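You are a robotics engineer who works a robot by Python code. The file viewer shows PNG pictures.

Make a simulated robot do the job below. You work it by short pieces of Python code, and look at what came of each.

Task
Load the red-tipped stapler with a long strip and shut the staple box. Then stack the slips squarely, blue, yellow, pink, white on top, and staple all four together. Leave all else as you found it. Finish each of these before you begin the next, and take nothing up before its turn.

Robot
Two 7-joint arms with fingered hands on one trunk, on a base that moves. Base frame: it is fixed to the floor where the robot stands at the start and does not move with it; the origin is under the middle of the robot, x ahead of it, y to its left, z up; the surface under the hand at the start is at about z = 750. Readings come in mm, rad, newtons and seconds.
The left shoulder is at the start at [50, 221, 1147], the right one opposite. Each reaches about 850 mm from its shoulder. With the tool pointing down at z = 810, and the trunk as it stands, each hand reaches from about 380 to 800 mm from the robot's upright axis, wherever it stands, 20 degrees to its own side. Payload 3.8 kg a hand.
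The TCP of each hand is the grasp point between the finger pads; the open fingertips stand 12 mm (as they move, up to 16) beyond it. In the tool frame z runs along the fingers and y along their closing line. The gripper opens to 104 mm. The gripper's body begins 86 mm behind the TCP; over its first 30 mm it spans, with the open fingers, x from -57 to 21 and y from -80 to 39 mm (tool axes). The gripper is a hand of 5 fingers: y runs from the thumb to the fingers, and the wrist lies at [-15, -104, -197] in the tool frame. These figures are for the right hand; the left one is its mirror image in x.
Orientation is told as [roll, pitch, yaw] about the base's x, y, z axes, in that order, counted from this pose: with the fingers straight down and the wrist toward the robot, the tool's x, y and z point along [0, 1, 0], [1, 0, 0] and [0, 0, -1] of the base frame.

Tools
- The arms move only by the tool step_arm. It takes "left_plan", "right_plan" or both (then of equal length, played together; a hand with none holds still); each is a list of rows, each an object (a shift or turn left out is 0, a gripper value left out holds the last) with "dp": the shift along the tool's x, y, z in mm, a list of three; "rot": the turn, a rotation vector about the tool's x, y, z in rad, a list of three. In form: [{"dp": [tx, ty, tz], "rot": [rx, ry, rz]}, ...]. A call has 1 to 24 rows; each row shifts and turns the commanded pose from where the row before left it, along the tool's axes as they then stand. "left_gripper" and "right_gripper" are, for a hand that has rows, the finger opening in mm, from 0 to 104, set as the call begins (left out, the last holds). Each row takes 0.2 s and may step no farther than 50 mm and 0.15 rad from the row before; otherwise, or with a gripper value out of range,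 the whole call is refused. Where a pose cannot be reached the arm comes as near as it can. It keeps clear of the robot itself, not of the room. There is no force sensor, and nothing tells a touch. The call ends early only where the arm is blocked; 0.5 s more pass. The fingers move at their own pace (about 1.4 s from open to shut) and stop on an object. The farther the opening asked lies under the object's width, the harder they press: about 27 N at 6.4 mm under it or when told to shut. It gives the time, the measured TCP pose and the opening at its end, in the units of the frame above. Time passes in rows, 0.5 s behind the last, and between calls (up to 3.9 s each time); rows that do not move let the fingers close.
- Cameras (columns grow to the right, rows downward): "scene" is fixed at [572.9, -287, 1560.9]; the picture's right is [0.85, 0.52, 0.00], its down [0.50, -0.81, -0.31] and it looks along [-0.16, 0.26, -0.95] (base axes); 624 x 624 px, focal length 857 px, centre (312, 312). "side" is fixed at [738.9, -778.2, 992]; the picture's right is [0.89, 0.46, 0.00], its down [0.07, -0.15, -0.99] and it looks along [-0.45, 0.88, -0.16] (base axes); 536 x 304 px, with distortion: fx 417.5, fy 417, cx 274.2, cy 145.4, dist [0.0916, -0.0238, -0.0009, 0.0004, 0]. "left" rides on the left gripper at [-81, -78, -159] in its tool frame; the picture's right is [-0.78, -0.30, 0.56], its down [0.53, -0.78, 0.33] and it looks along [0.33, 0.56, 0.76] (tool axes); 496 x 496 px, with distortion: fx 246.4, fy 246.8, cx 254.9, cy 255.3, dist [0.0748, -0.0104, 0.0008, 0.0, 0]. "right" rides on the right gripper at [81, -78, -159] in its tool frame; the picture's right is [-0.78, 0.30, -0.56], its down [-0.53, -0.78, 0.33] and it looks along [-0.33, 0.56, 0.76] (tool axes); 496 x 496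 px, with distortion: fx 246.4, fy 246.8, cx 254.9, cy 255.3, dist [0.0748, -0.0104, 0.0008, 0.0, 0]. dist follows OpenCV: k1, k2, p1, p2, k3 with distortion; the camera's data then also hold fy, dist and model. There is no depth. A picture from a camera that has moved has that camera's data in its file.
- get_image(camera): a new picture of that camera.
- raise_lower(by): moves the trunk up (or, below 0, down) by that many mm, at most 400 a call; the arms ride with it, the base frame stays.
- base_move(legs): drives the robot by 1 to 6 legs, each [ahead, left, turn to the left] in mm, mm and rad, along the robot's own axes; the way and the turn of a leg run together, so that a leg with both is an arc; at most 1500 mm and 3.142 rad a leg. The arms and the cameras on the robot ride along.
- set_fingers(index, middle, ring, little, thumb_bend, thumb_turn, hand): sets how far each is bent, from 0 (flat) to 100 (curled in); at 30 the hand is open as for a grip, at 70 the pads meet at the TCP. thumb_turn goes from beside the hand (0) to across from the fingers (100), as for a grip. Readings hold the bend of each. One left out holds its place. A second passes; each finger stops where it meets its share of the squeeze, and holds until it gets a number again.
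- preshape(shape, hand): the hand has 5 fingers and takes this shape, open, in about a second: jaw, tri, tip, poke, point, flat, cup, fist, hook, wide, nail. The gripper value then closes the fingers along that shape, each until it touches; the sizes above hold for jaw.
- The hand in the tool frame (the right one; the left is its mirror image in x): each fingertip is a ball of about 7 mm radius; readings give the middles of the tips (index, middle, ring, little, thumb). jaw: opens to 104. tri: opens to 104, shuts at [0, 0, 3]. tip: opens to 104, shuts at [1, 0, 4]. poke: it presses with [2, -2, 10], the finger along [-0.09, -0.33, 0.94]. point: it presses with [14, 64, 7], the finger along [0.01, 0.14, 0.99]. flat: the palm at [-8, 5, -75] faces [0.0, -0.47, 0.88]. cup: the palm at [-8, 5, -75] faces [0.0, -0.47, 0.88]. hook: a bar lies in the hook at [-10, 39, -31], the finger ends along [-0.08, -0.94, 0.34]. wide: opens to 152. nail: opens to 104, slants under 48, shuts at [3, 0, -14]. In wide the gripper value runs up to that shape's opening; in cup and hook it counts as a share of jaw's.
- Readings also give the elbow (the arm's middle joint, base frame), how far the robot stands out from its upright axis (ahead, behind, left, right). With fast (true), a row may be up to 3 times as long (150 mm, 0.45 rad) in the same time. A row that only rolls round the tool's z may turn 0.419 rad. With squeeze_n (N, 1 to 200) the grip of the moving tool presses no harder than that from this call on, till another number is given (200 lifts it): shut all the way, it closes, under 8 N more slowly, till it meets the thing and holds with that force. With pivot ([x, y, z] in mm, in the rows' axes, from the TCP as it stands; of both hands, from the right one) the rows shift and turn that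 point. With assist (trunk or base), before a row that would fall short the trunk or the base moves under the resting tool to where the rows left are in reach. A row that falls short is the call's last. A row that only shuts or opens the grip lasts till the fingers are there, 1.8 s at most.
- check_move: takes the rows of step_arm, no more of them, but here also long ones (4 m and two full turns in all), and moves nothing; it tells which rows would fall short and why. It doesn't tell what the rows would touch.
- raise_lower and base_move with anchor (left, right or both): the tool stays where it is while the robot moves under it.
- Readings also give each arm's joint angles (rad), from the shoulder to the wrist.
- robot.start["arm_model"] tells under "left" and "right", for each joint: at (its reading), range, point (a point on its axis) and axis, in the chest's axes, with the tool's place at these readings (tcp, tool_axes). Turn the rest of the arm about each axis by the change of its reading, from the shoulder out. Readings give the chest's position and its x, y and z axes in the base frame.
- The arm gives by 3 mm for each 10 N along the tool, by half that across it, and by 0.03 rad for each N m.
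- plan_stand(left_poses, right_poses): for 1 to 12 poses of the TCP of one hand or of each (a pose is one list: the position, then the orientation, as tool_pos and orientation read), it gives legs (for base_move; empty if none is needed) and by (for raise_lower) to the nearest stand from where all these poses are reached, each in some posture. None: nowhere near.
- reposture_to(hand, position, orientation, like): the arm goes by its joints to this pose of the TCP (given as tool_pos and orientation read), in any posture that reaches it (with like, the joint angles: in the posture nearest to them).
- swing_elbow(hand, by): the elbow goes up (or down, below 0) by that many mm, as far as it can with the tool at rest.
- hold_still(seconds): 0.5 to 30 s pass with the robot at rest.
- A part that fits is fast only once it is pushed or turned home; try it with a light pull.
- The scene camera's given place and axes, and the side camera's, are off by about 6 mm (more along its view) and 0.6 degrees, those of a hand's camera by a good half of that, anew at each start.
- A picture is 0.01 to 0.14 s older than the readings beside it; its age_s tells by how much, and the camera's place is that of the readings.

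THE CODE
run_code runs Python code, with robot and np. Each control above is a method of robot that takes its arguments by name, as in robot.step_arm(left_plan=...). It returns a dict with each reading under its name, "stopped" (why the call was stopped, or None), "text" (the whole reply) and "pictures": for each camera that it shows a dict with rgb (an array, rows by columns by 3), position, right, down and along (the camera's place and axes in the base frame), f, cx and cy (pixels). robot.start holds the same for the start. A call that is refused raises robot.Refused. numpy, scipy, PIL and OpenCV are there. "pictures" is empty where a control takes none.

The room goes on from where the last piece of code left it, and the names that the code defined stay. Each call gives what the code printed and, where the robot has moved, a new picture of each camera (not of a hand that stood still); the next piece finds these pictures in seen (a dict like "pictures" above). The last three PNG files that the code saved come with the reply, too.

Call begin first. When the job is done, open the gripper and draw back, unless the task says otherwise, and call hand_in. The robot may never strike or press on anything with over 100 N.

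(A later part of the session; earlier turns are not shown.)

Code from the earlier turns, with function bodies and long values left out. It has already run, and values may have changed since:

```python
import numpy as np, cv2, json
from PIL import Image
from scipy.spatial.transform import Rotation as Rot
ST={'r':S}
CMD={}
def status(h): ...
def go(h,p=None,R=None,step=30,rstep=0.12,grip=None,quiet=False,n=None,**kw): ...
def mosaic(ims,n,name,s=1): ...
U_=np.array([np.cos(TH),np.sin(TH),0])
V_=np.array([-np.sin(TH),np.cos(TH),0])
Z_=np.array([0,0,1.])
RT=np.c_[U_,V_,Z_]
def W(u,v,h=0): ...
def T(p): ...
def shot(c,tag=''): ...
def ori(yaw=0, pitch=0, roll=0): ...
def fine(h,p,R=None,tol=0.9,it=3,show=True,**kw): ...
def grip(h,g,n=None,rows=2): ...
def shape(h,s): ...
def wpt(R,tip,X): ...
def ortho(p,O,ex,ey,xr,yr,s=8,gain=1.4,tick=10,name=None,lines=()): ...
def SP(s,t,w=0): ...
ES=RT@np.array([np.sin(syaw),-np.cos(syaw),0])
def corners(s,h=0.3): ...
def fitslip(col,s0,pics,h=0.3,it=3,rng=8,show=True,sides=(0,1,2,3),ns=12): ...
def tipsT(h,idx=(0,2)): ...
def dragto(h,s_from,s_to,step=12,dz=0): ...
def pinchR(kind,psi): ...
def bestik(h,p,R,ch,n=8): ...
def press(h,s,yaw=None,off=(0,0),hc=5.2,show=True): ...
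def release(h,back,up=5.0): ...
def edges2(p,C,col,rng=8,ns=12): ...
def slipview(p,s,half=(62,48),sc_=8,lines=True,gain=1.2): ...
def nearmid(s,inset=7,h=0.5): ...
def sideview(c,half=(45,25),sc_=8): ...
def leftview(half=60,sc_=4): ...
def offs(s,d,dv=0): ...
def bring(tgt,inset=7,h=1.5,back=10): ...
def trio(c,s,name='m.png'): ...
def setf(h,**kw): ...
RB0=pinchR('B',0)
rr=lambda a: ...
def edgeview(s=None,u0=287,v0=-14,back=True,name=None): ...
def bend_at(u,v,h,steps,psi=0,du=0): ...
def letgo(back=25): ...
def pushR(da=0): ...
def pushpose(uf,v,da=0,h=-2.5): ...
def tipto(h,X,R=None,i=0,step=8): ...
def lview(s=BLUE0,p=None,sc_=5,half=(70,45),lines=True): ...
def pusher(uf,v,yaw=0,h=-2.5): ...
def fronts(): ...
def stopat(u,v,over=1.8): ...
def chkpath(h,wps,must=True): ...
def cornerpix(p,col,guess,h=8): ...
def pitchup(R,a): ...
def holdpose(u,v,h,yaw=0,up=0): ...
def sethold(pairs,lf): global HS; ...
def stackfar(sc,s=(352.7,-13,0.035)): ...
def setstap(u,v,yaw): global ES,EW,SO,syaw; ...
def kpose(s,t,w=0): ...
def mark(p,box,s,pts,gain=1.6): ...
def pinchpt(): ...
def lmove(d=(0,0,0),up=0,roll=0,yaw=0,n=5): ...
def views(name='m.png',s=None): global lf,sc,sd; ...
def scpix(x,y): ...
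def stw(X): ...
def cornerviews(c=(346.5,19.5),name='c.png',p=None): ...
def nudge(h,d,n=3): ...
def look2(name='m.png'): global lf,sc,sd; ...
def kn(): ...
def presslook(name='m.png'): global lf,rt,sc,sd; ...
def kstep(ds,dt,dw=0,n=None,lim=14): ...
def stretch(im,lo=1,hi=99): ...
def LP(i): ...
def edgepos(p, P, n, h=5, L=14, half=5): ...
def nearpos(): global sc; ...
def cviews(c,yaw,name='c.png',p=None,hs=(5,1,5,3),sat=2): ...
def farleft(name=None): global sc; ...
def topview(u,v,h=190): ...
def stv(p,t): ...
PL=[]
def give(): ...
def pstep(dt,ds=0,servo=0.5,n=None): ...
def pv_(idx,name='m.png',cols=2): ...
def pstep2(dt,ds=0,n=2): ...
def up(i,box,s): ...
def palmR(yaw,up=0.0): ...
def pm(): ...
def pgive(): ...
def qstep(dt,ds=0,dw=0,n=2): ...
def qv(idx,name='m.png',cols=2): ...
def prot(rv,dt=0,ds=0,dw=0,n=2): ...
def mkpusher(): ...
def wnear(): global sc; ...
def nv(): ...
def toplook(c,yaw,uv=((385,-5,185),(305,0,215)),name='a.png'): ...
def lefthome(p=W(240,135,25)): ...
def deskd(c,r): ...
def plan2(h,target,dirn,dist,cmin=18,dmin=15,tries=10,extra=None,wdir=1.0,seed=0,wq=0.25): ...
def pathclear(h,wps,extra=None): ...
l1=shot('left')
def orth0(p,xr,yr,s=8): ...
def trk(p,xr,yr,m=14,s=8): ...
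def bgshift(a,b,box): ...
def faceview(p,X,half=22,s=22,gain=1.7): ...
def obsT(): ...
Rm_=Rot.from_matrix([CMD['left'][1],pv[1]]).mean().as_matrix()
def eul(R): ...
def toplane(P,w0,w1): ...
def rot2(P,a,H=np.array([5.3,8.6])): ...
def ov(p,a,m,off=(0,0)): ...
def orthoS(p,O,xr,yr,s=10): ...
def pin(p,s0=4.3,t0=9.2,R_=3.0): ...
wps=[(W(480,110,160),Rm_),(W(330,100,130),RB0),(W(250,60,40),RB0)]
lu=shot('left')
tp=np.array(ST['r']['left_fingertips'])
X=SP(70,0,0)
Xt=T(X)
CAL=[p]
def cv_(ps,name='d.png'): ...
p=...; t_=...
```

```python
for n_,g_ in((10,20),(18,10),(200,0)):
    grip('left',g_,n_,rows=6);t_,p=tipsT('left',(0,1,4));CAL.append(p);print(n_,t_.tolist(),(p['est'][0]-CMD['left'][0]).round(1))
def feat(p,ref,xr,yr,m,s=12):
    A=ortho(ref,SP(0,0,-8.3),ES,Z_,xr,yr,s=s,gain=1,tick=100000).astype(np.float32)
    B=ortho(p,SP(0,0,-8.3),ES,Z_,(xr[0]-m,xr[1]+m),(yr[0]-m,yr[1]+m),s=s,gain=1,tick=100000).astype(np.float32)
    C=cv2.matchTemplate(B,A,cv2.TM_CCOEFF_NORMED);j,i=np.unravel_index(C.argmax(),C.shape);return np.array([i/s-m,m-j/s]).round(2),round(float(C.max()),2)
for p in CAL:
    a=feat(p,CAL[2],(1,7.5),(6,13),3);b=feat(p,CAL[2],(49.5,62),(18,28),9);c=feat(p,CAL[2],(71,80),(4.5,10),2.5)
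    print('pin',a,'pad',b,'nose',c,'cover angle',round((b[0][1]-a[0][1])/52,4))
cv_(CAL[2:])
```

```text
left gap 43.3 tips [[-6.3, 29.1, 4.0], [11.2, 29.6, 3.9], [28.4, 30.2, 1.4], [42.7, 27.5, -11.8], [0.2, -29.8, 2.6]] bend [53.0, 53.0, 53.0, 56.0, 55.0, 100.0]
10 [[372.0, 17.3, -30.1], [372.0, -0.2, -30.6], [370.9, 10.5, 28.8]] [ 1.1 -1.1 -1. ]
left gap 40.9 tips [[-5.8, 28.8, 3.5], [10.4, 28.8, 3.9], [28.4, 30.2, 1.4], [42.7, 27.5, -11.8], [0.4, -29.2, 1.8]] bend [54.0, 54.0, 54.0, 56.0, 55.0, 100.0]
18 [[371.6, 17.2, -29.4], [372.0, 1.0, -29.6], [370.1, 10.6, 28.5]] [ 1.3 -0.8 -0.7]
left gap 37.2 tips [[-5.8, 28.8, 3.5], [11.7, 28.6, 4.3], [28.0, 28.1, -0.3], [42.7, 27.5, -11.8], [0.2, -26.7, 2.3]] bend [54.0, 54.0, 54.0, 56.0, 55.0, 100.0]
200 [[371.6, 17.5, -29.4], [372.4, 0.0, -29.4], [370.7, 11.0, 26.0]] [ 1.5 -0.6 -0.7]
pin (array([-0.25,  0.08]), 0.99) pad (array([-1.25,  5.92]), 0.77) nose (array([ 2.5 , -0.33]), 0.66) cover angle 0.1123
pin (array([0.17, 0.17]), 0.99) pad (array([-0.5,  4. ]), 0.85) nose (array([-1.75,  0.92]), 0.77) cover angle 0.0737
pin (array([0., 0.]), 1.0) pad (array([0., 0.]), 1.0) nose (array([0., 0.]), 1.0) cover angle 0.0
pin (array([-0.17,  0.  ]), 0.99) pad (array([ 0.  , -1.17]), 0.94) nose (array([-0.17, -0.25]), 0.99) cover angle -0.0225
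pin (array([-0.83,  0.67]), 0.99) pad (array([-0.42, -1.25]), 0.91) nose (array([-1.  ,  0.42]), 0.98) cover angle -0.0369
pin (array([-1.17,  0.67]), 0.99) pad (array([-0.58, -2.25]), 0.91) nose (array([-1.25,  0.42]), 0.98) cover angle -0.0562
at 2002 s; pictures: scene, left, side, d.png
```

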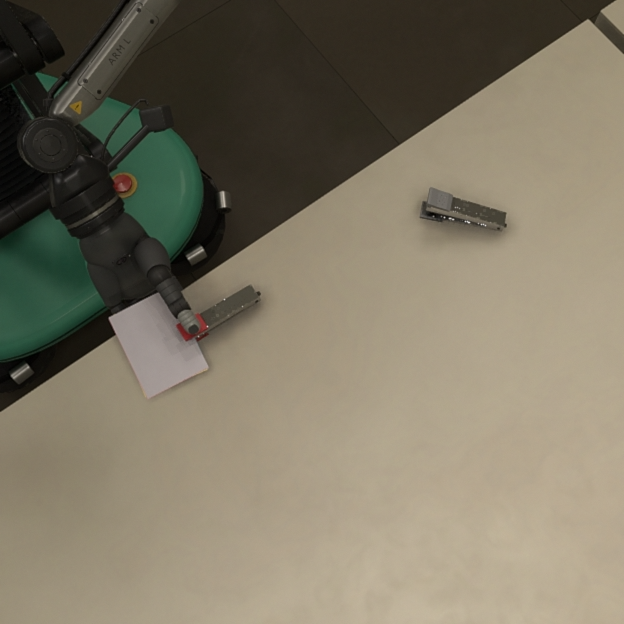

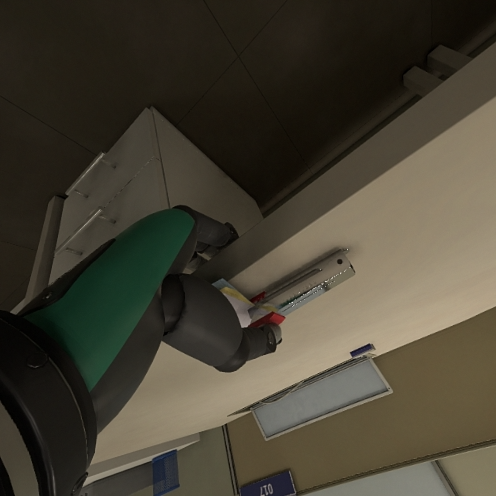

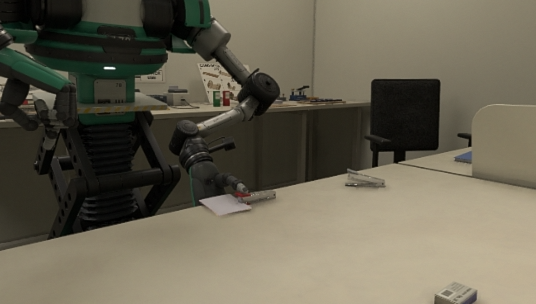

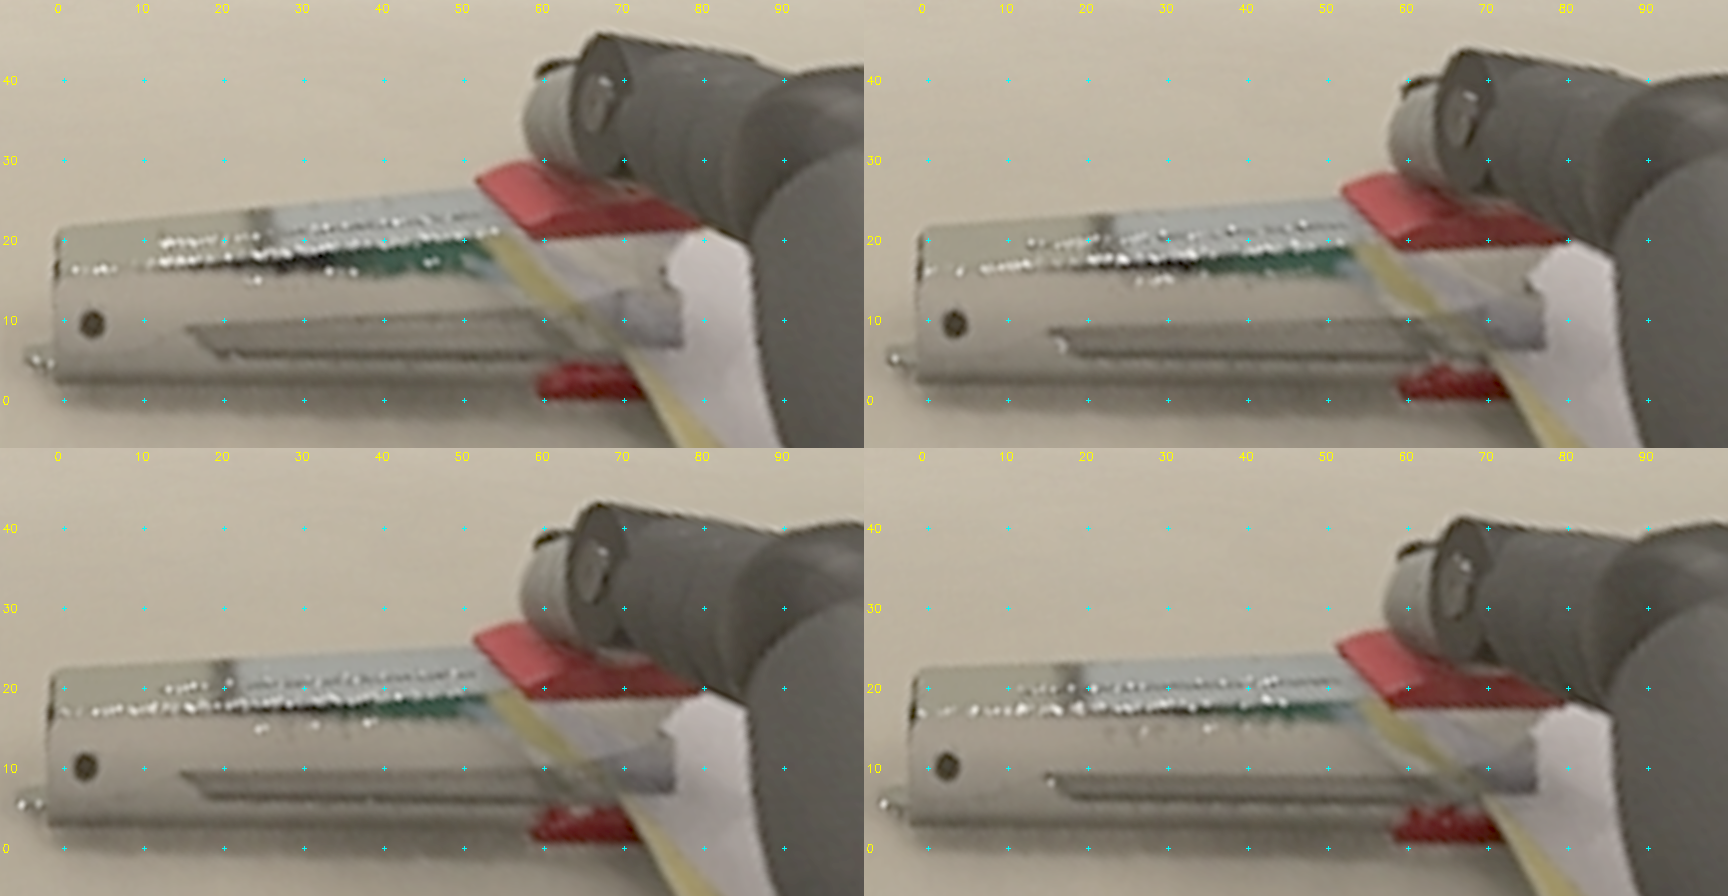

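```python
def padang(p):
    a=feat(p,CAL[2],(1,7.5),(6,13),4);b=feat(p,CAL[2],(49.5,62),(18,28),9);return round((b[0][1]-a[0][1])/52,4),a[0]
def lstate():
    t_,p=tipsT('left',(0,4));t,R=p['est'];rv=RT.T@Rot.from_matrix(R@CMD['left'][1].T).as_rotvec();CAL.append(p)
    print(len(CAL)-1,'ang',padang(p),'thumb',t_[1],p['tips'][4],'idx',t_[0],'give',(RT.T@(t-CMD['left'][0])).round(1),'rot',rv.round(3))
lstate()
setf('left',index=44,middle=44,ring=44,little=44);lstate()
for k in range(4):
    go('left',CMD['left'][0]-Z_*2.5,quiet=True,n=2,lim=25);lstate()
```

```text
6 ang (np.float64(-0.0546), array([-1.08,  0.67])) thumb [370.7  11.   26. ] [  0.2 -26.7   2.3] idx [371.6  17.6 -29.4] give [ 1.6  0.  -0.7] rot [0.01  0.005 0.002]
7 ang (np.float64(0.0288), array([0.  , 0.33])) thumb [368.9  10.6  32.9] [  0.5 -31.4   1.7] idx [371.7  16.3 -39.5] give [ 0.5 -0.2  1.5] rot [ 0.004  0.    -0.001]
8 ang (np.float64(-0.0015), array([-0.17, -0.25])) thumb [370.1  11.2  31.1] [ -0.1 -32.6   3.1] idx [371.4  16.1 -42.5] give [ 0.3 -0.3  1. ] rot [0.001 0.001 0.001]
9 ang (np.float64(-0.0063), array([-1.92,  0.75])) thumb [369.8  12.8  31. ] [ -0.1 -33.9   2. ] idx [372.2  17.7 -43.9] give [1.1 1.3 2.1] rot [0.    0.002 0.   ]
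10 ang (np.float64(-0.016), array([-1.,  0.])) thumb [370.6  11.8  30.8] [  0.  -35.7   3.1] idx [371.9  16.7 -45.9] give [0.8 0.3 2.6] rot [0.001 0.001 0.003]
11 ang (np.float64(-0.0208), array([-0.75, -0.5 ])) thumb [370.3  10.8  30. ] [  1.1 -37.3   2.9] idx [371.8  16.8 -48.3] give [0.7 0.5 2.7] rot [0.    0.    0.001]
at 2009 s; pictures: scene, left, side
```

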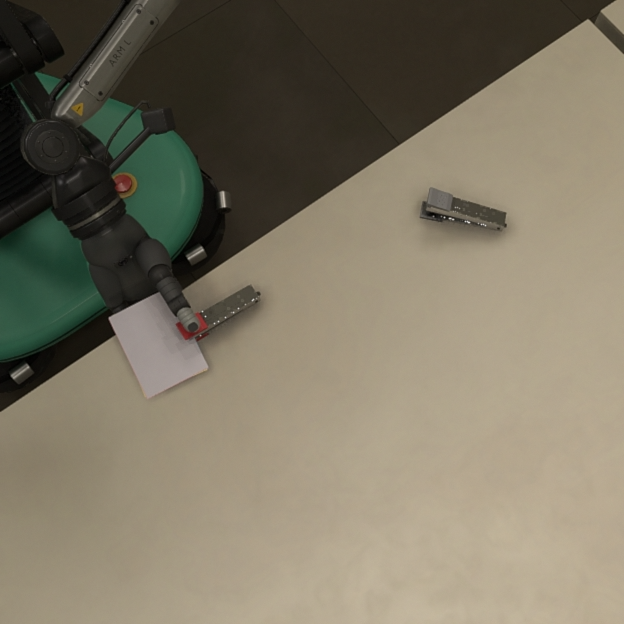

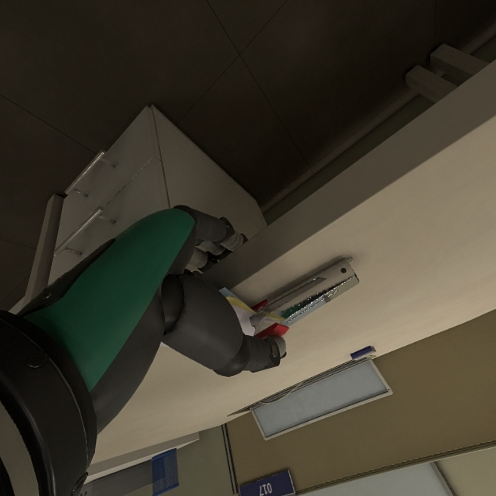

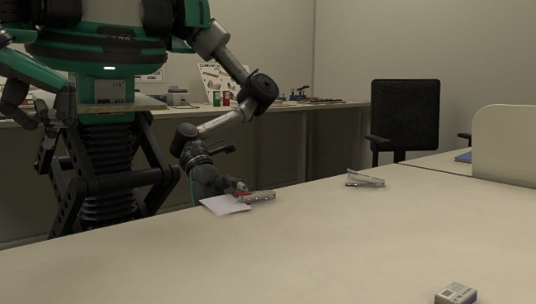

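```python
for k in range(5):
    go('left',CMD['left'][0]-Z_*3,quiet=True,n=2,lim=25);lstate()
cv_([CAL[-3],CAL[-1]])
```

```text
12 ang (np.float64(-0.0273), array([-0.92, -0.08])) thumb [370.6  10.2  29.1] [  1.7 -38.8   2.5] idx [372.6  16.8 -50.7] give [1.5 0.4 3.3] rot [-0.    -0.     0.002]
13 ang (np.float64(-0.0288), array([-0.58,  0.33])) thumb [371.7  10.1  29.2] [  1.5 -41.    3.5] idx [373.   16.5 -52.8] give [1.7 0.2 4.2] rot [-0.    -0.003  0.001]
14 ang (np.float64(-0.0304), array([-0.33, -0.67])) thumb [371.3  10.9  28.6] [  1.  -43.3   3.4] idx [372.9  16.8 -55.7] give [1.5 0.5 4.3] rot [ 0.    -0.005  0.001]
15 ang (np.float64(-0.0304), array([-0.33, -0.42])) thumb [370.5  10.5  28. ] [  1.5 -43.8   2.6] idx [372.8  16.9 -56.8] give [1.5 0.5 6.2] rot [-0.    -0.005  0.001]
16 ang (np.float64(-0.0306), array([-1.  , -0.33])) thumb [369.2  11.3  28.8] [  1.2 -47.2   1.7] idx [372.7  17.3 -59.3] give [1.2 1.  6.6] rot [-0.001 -0.008  0.001]
at 2013 s; pictures: scene, left, side, d.png
```

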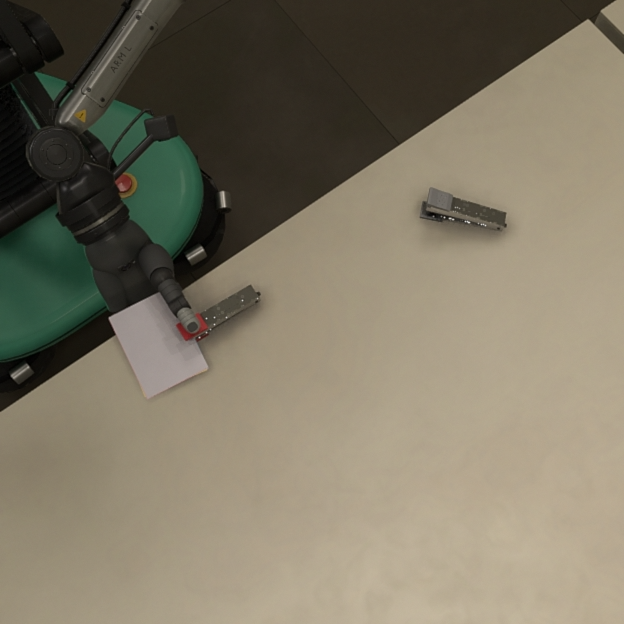

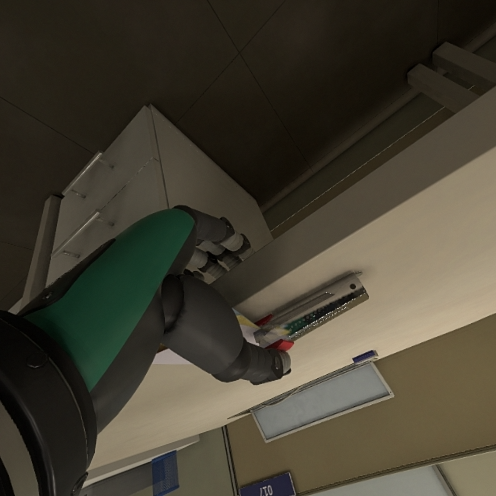

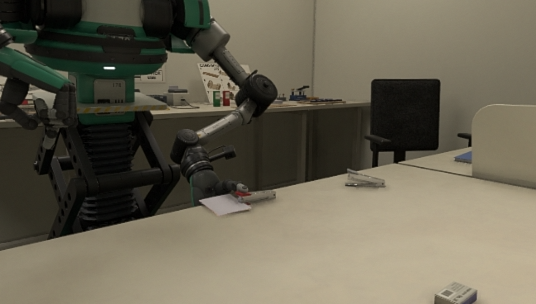

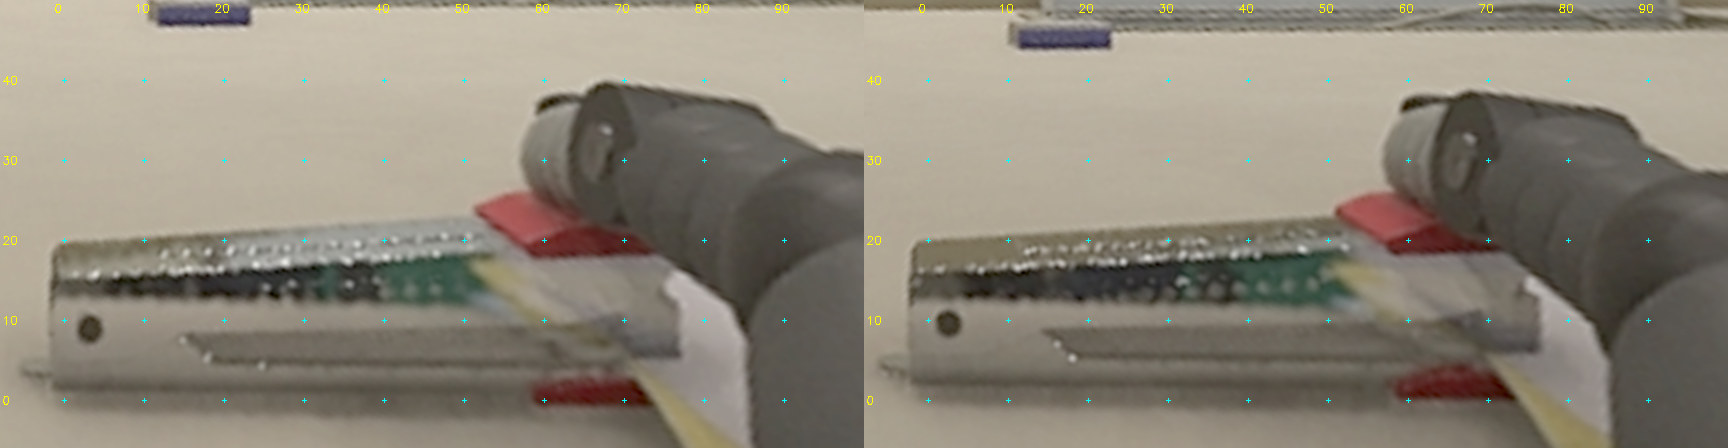

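```python
for k in range(4):
    go('left',CMD['left'][0]+Z_*6.25,quiet=True,n=2,lim=25);lstate()
def prof_(p,pp,a,b):
    im=orthoS(p,SP(0,0,-8.3),(pp[0]+a-3,pp[0]+b),(pp[1]+3,pp[1]+22))[:,30:]
    return np.median(im.mean(2),axis=1)[::-1]
def edge_(p,pp,a=42.5,b=50):
    im=prof_(p,pp,a,b);g=np.gradient(cv2.GaussianBlur(im[:,None],(0,0),4).ravel());g[:20]=0;g[-15:]=0;j=g.argmax();w=np.clip(g[j-10:j+11],0,None);return 3+(np.arange(j-10,j+11)*w).sum()/w.sum()/10
for k in list(range(33,57)):
    p=PL[k];pp=pin(p);print(k,pp.round(1),round(edge_(p,pp),2),end=' | ')
print()
ims=[]
for p in(PL[36],CAL[0],PL[50],CAL[5]):
    pp=pin(p);ims.append(ortho(p,SP(pp[0],pp[1],-8.3),ES,Z_,(-8,80),(-10,28),s=11,gain=1.8,tick=5))
mosaic(ims,2,'d.png')
```

```text
17 ang (np.float64(-0.0273), array([-0.75,  0.42])) thumb [371.4  11.2  29.4] [  0.9 -44.3   3.2] idx [372.9  17.  -55.9] give [1.7 0.6 3.9] rot [-0.001 -0.002  0.   ]
18 ang (np.float64(-0.0223), array([-0.75,  0.33])) thumb [370.5  11.   28.8] [  1.2 -38.4   2.8] idx [372.2  17.2 -50.6] give [1.1 0.8 2.9] rot [ 0.001 -0.     0.001]
19 ang (np.float64(-0.0063), array([-0.33,  0.33])) thumb [370.7  11.6  30.7] [ -0.2 -35.6   2.9] idx [372.1  16.3 -45.9] give [ 1.1 -0.1  1.4] rot [0.    0.002 0.002]
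20 ang (np.float64(0.0258), array([-0.17,  0.08])) thumb [370.4  11.9  33.6] [  0.  -33.9   2.8] idx [371.8  16.9 -41.3] give [ 0.8  0.5 -0.3] rot [0.001 0.005 0.003]
33 [4.2 9. ] 16.66 | 34 [4.  8.9] 16.65 | 35 [4.  8.8] 16.71 | 36 [4.1 8.7] 18.49 | 37 [4.  8.8] 19.21 | 38 [4.3 8.9] 15.34 | 39 [4.7 8.8] 13.28 | 40 [4.6 8.7] 11.13 | 41 [3.6 8.4] 10.31 | 42 [3.4 8.8] 9.99 | 43 [3.9 9. ] 9.74 | 44 [4.  9.6] 9.2 | 45 [4.5 9.5] 8.78 | 46 [4.5 9.1] 8.17 | 47 [4.3 8.9] 8.0 | 48 [4.  9.5] 7.42 | 49 [4.  9.8] 7.17 | 50 [4.5 9.6] 7.27 | 51 [ 4.2 10. ] 7.25 | 52 [ 3.  10.2] 7.81 | 53 [3.6 8.9] 9.13 | 54 [3.7 8.7] 9.64 | 55 [4.1 9.9] 10.24 | 56 [3.9 9.5] 12.87 |
at 2016 s; pictures: scene, left, side, d.png
```

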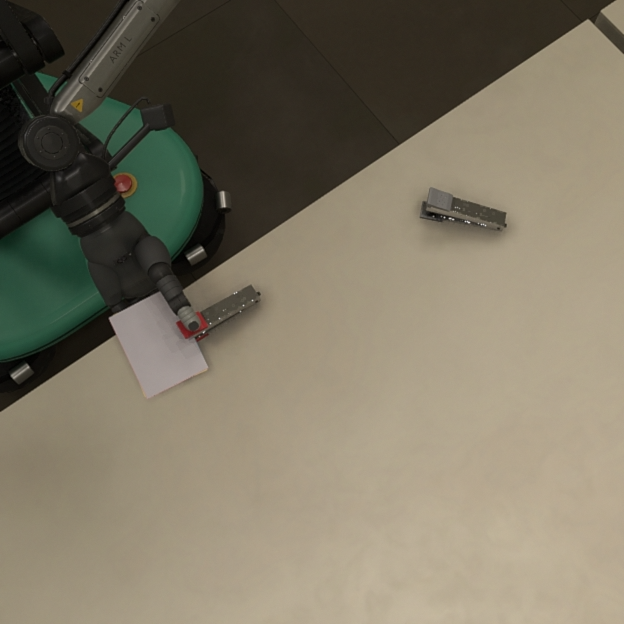

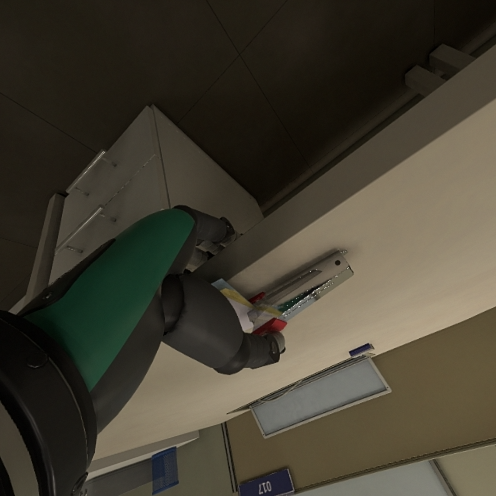

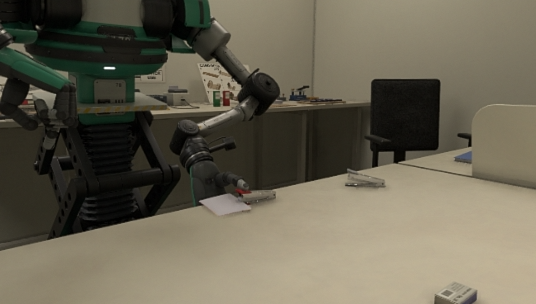

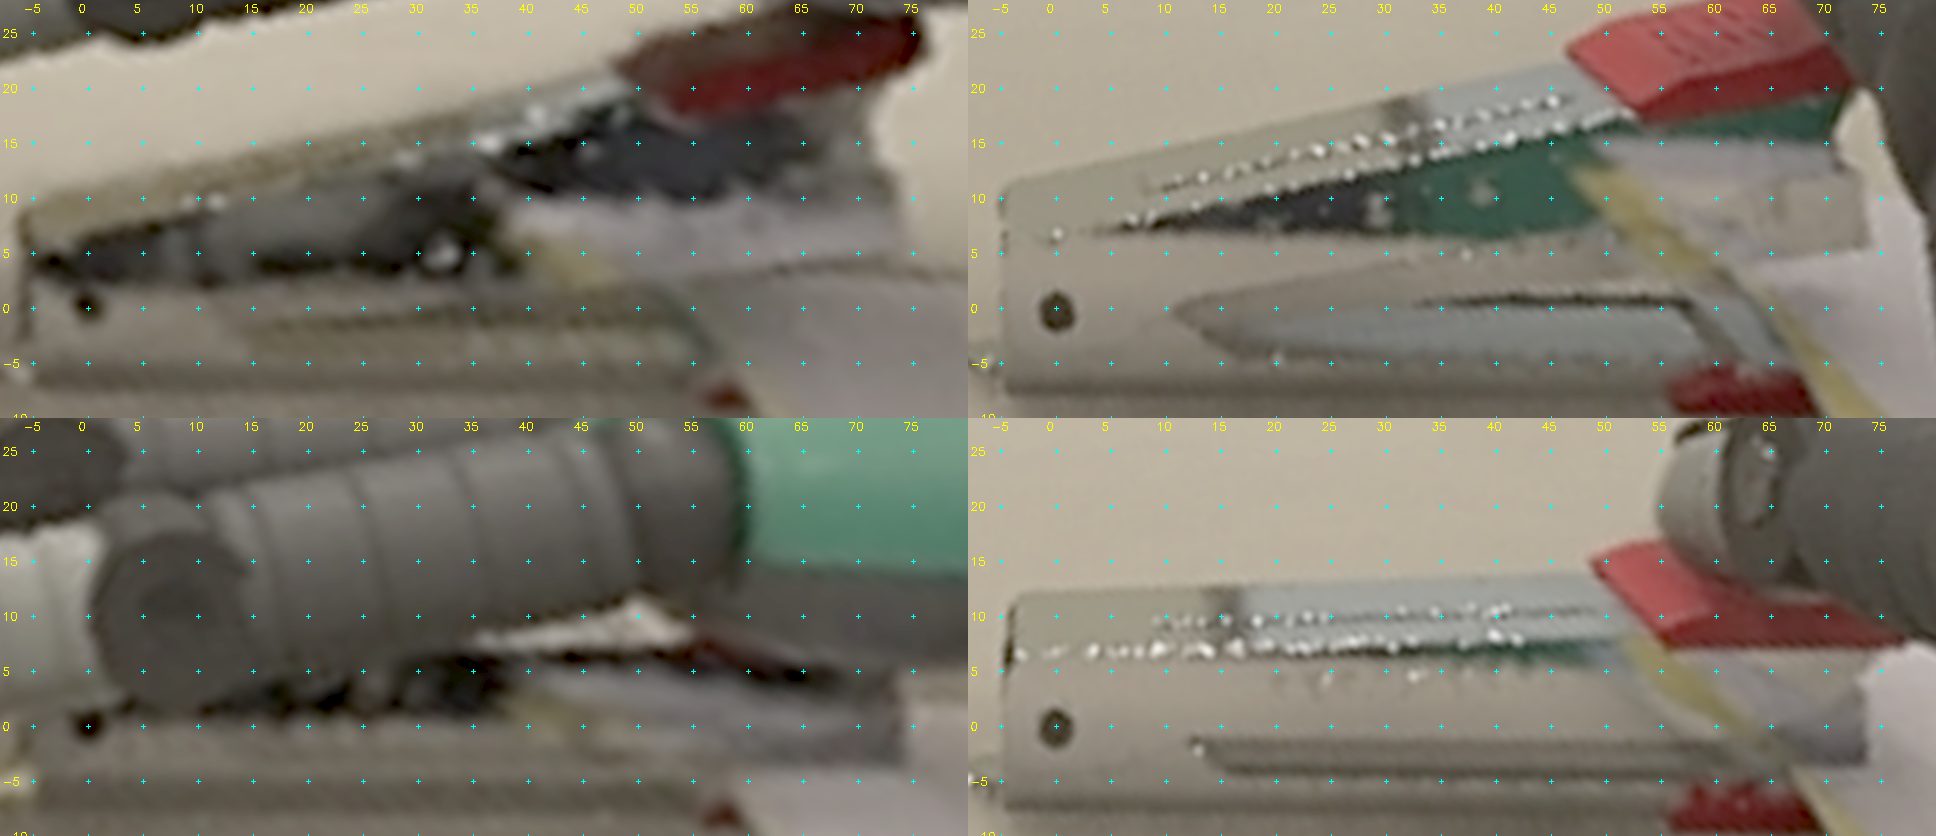

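```python
setf('left',thumb_bend=42);grip('left',100,30,rows=6)
t_,p=tipsT('left',(0,4));print(t_)
go('left',CMD['left'][0]-U_*120,quiet=True,step=12)
shape('left','tip');grip('left',20,30,rows=8)
sc0=shot('scene')
tv=toplook((358.5,-23.5),-0.15,uv=((385,-5,150),(300,-10,150)),name='d.png')
```

```text
left gap 93.8 tips [[-6.1, 56.2, 3.0], [10.8, 56.1, 3.9], [28.4, 57.2, -0.5], [43.1, 54.9, -18.9], [0.0, -58.2, 2.2]] bend [33.0, 32.0, 31.0, 33.0, 34.0, 97.0]
[[370.2  18.  -57.1]
 [370.1  11.7  57.3]]
left gap 20.1 tips [[-0.2, 17.0, 4.0], [8.3, -2.9, -47.4], [25.3, -6.5, -55.3], [36.7, -8.5, -62.0], [-0.1, -17.5, 2.9]] bend [62.0, 93.0, 95.0, 96.0, 63.0, 100.0]
9 every row is in reach
at 2044 s; pictures: scene, left, side, d.png
```

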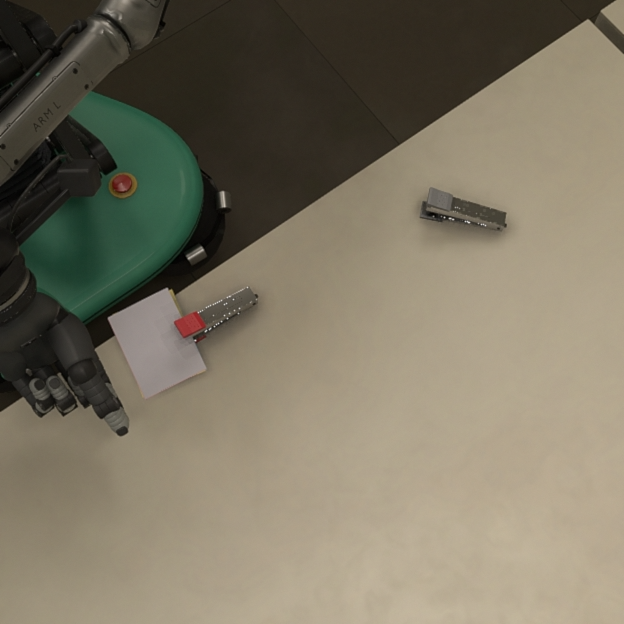

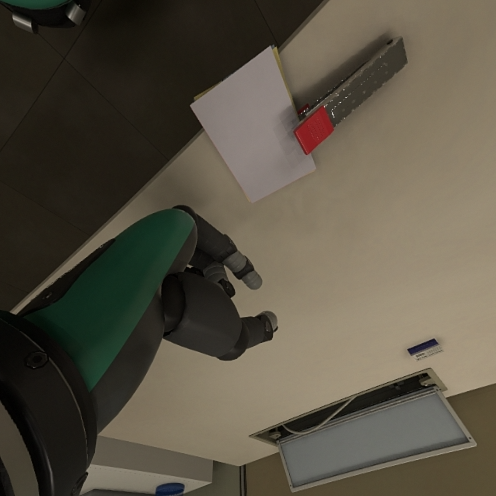

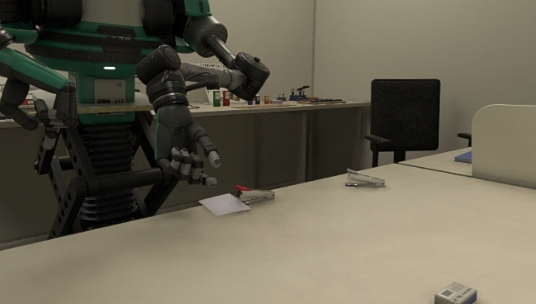

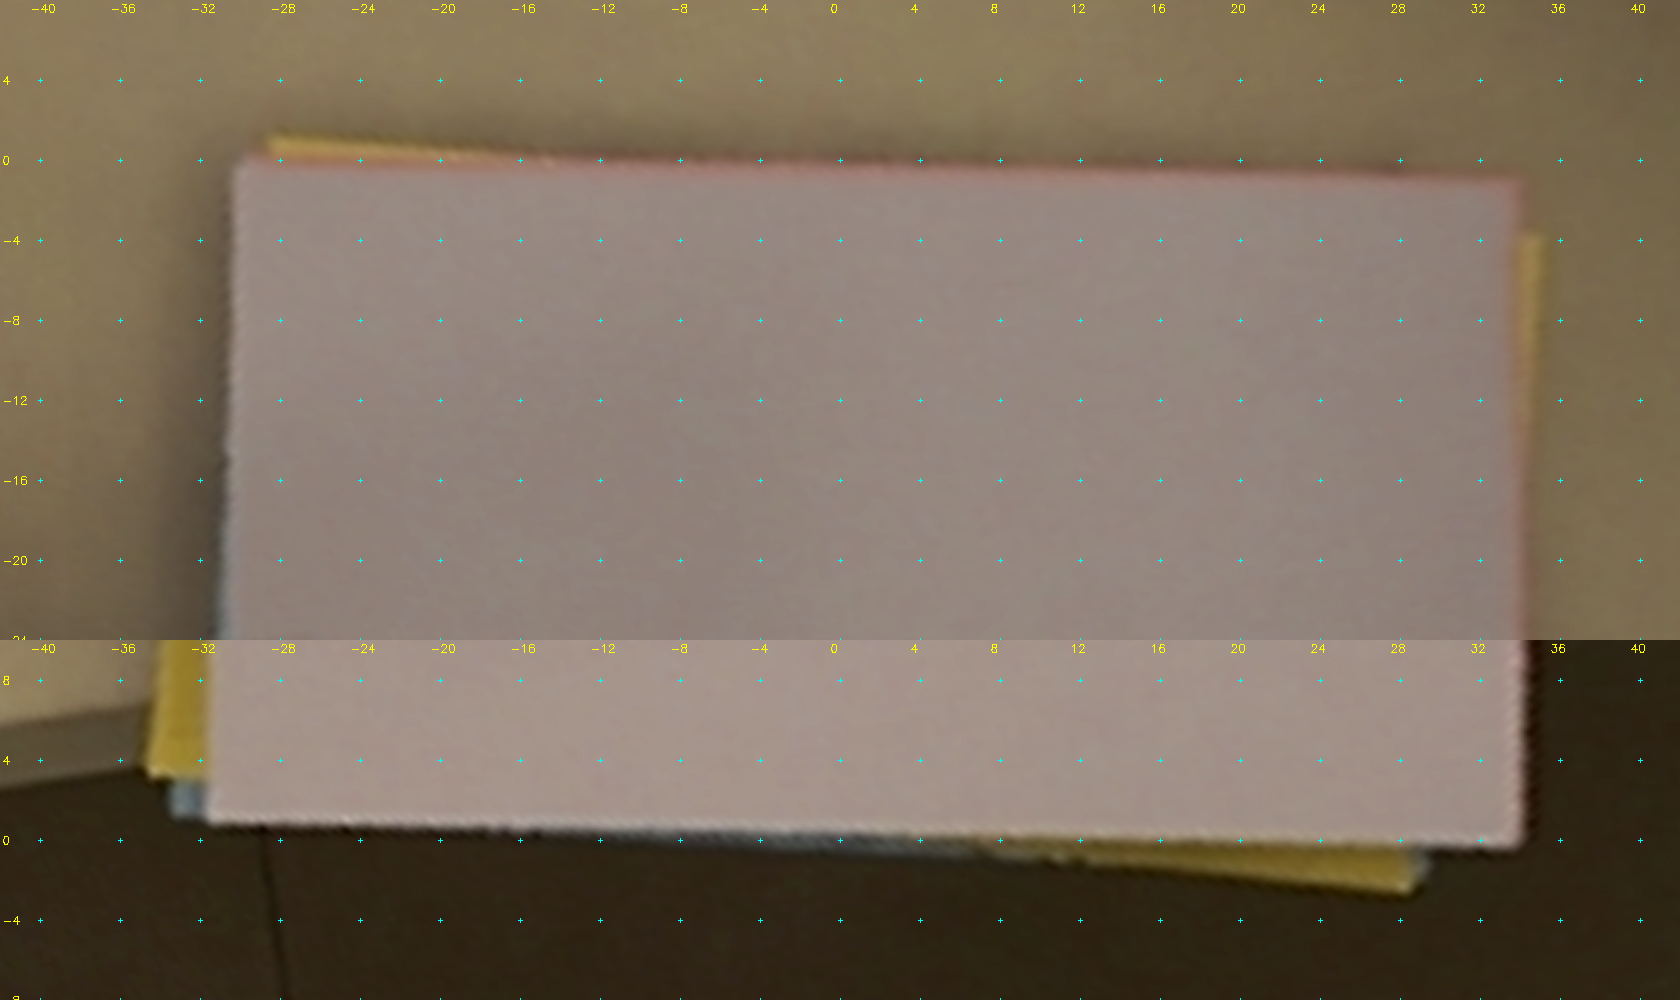

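```python
lefthome()
mkpusher()
RS=ori(0.25)
tp=np.array(ST['r']['right_fingertips'])[0]
wps=[(wpt(RS,tp,W(300,-110,90)),RS),(wpt(RS,tp,W(305,-80,25)),RS),(wpt(RS,tp,W(305,-72,0.5)),RS)]
pathclear('right',wps);chkpath('right',wps)
for p_,R_ in wps: go('right',p_,R_,quiet=True,step=20)
t_,p=tipto('right',W(312,-64,0.5),RS);print(t_)
def nearv(name='d.png'):
    l=shot('left');s=shot('scene');r=shot('right')
    a=ortho(l,W(312,-20,0),-V_,Z_,(-45,60),(-15,30),s=9,gain=1.6,tick=10)
    b=ortho(s,W(350,-20,3),-V_,U_,(-50,55),(-55,65),s=5,gain=1.2,tick=20)
    c=ortho(r,W(350,-20,3),-V_,U_,(-50,55),(-55,65),s=5,gain=1.2,tick=20)
    Image.fromarray(np.vstack([np.pad(a,((0,0),(0,1050-a.shape[1]),(0,0))),np.hstack([b,c])])).save(name)
nearv()
```

```text
8 every row is in reach
right gap 60.8 tips [[-0.2, 37.4, 4.0], [-9.3, -4.2, -46.9], [-24.9, -7.6, -56.6], [-37.0, -9.1, -62.3], [0.6, -38.8, 3.3]] bend [46.0, 93.0, 95.0, 96.0, 47.0, 100.0]
[[  5.9  19.5   4.2]
 [  2.4 -21.4   3.5]]
 leg ikerr 0.0 margin 0.27 other 192 desk 91 obs 97 [ 1.    0.83 -1.2   2.22  0.54 -1.37  1.05]
 leg ikerr 0.0 margin 0.34 other 145 desk 35 obs 34 [ 0.89  0.7  -1.26  2.06  0.36 -1.29  1.07]
 leg ikerr 0.0 margin 0.48 other 124 desk 15 obs 11 [ 0.83  0.66 -1.25  2.    0.3  -1.26  1.06]
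8 every row is in reach
[313.2 -64.1   0.6]
at 2062 s; pictures: scene, right, left, side, d.png
```

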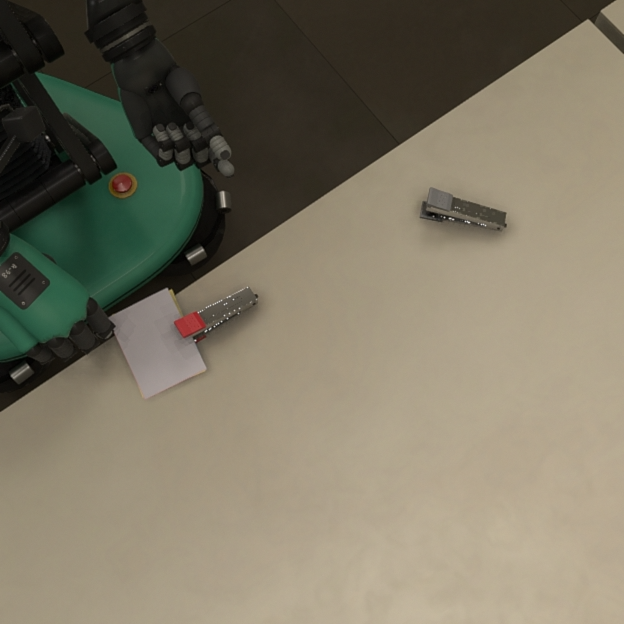

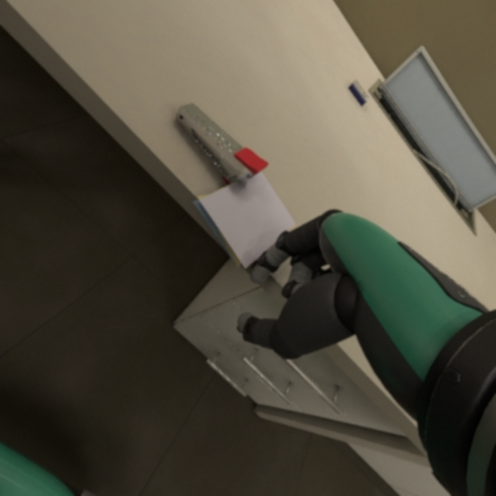

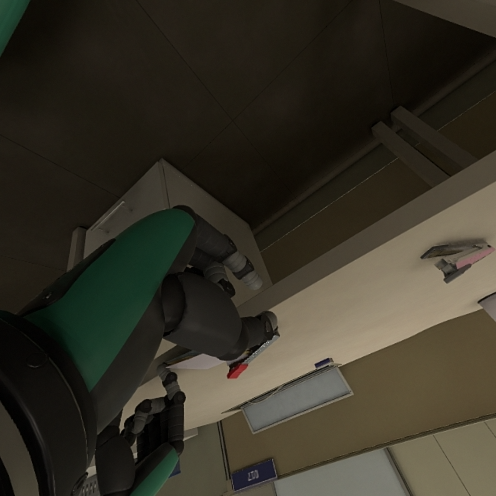

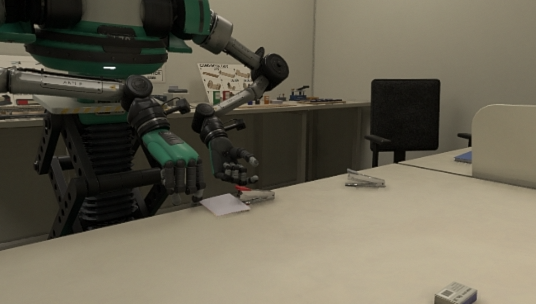

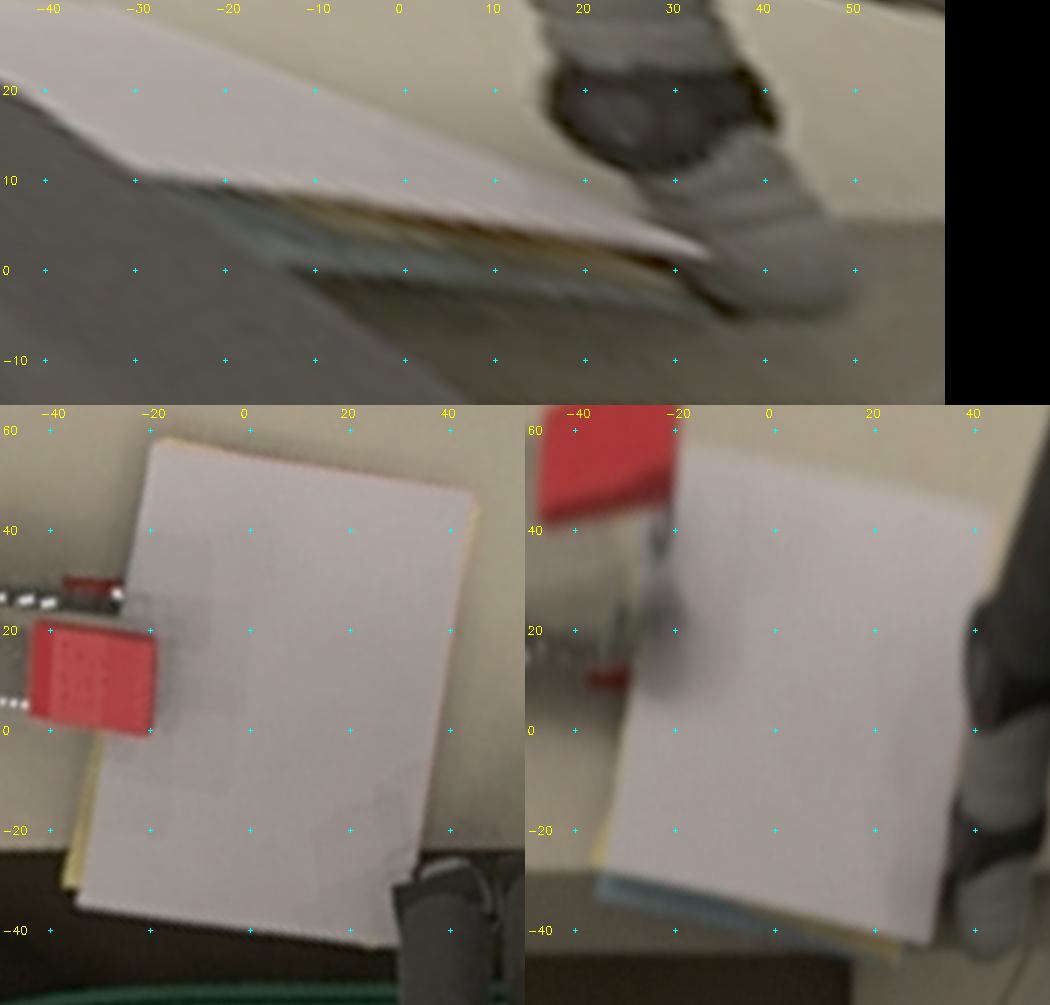

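```python
ims=[]
for k in range(5):
    nudge('right',(0,2,0),n=3)
    s=shot('scene');ims.append(ortho(s,W(350,-20,3),-V_,U_,(-45,52),(-50,62),s=5,gain=1.1,tick=20))
mosaic(ims[1:],4,'e.png');nearv()
```

```text
right tip [313.6 -61.8  -0.7] [ 5.9 19.5  4.2]
right tip [313.4 -59.2   1.3] [ 5.9 19.5  4.2]
right tip [315.1 -58.3   0.2] [ 5.9 19.5  4.2]
right tip [313.2 -56.6   0.6] [ 5.9 19.5  4.2]
right tip [312.6 -55.2  -0.2] [ 5.9 19.5  4.2]
at 2066 s; pictures: scene, right, side, e.png, d.png
```

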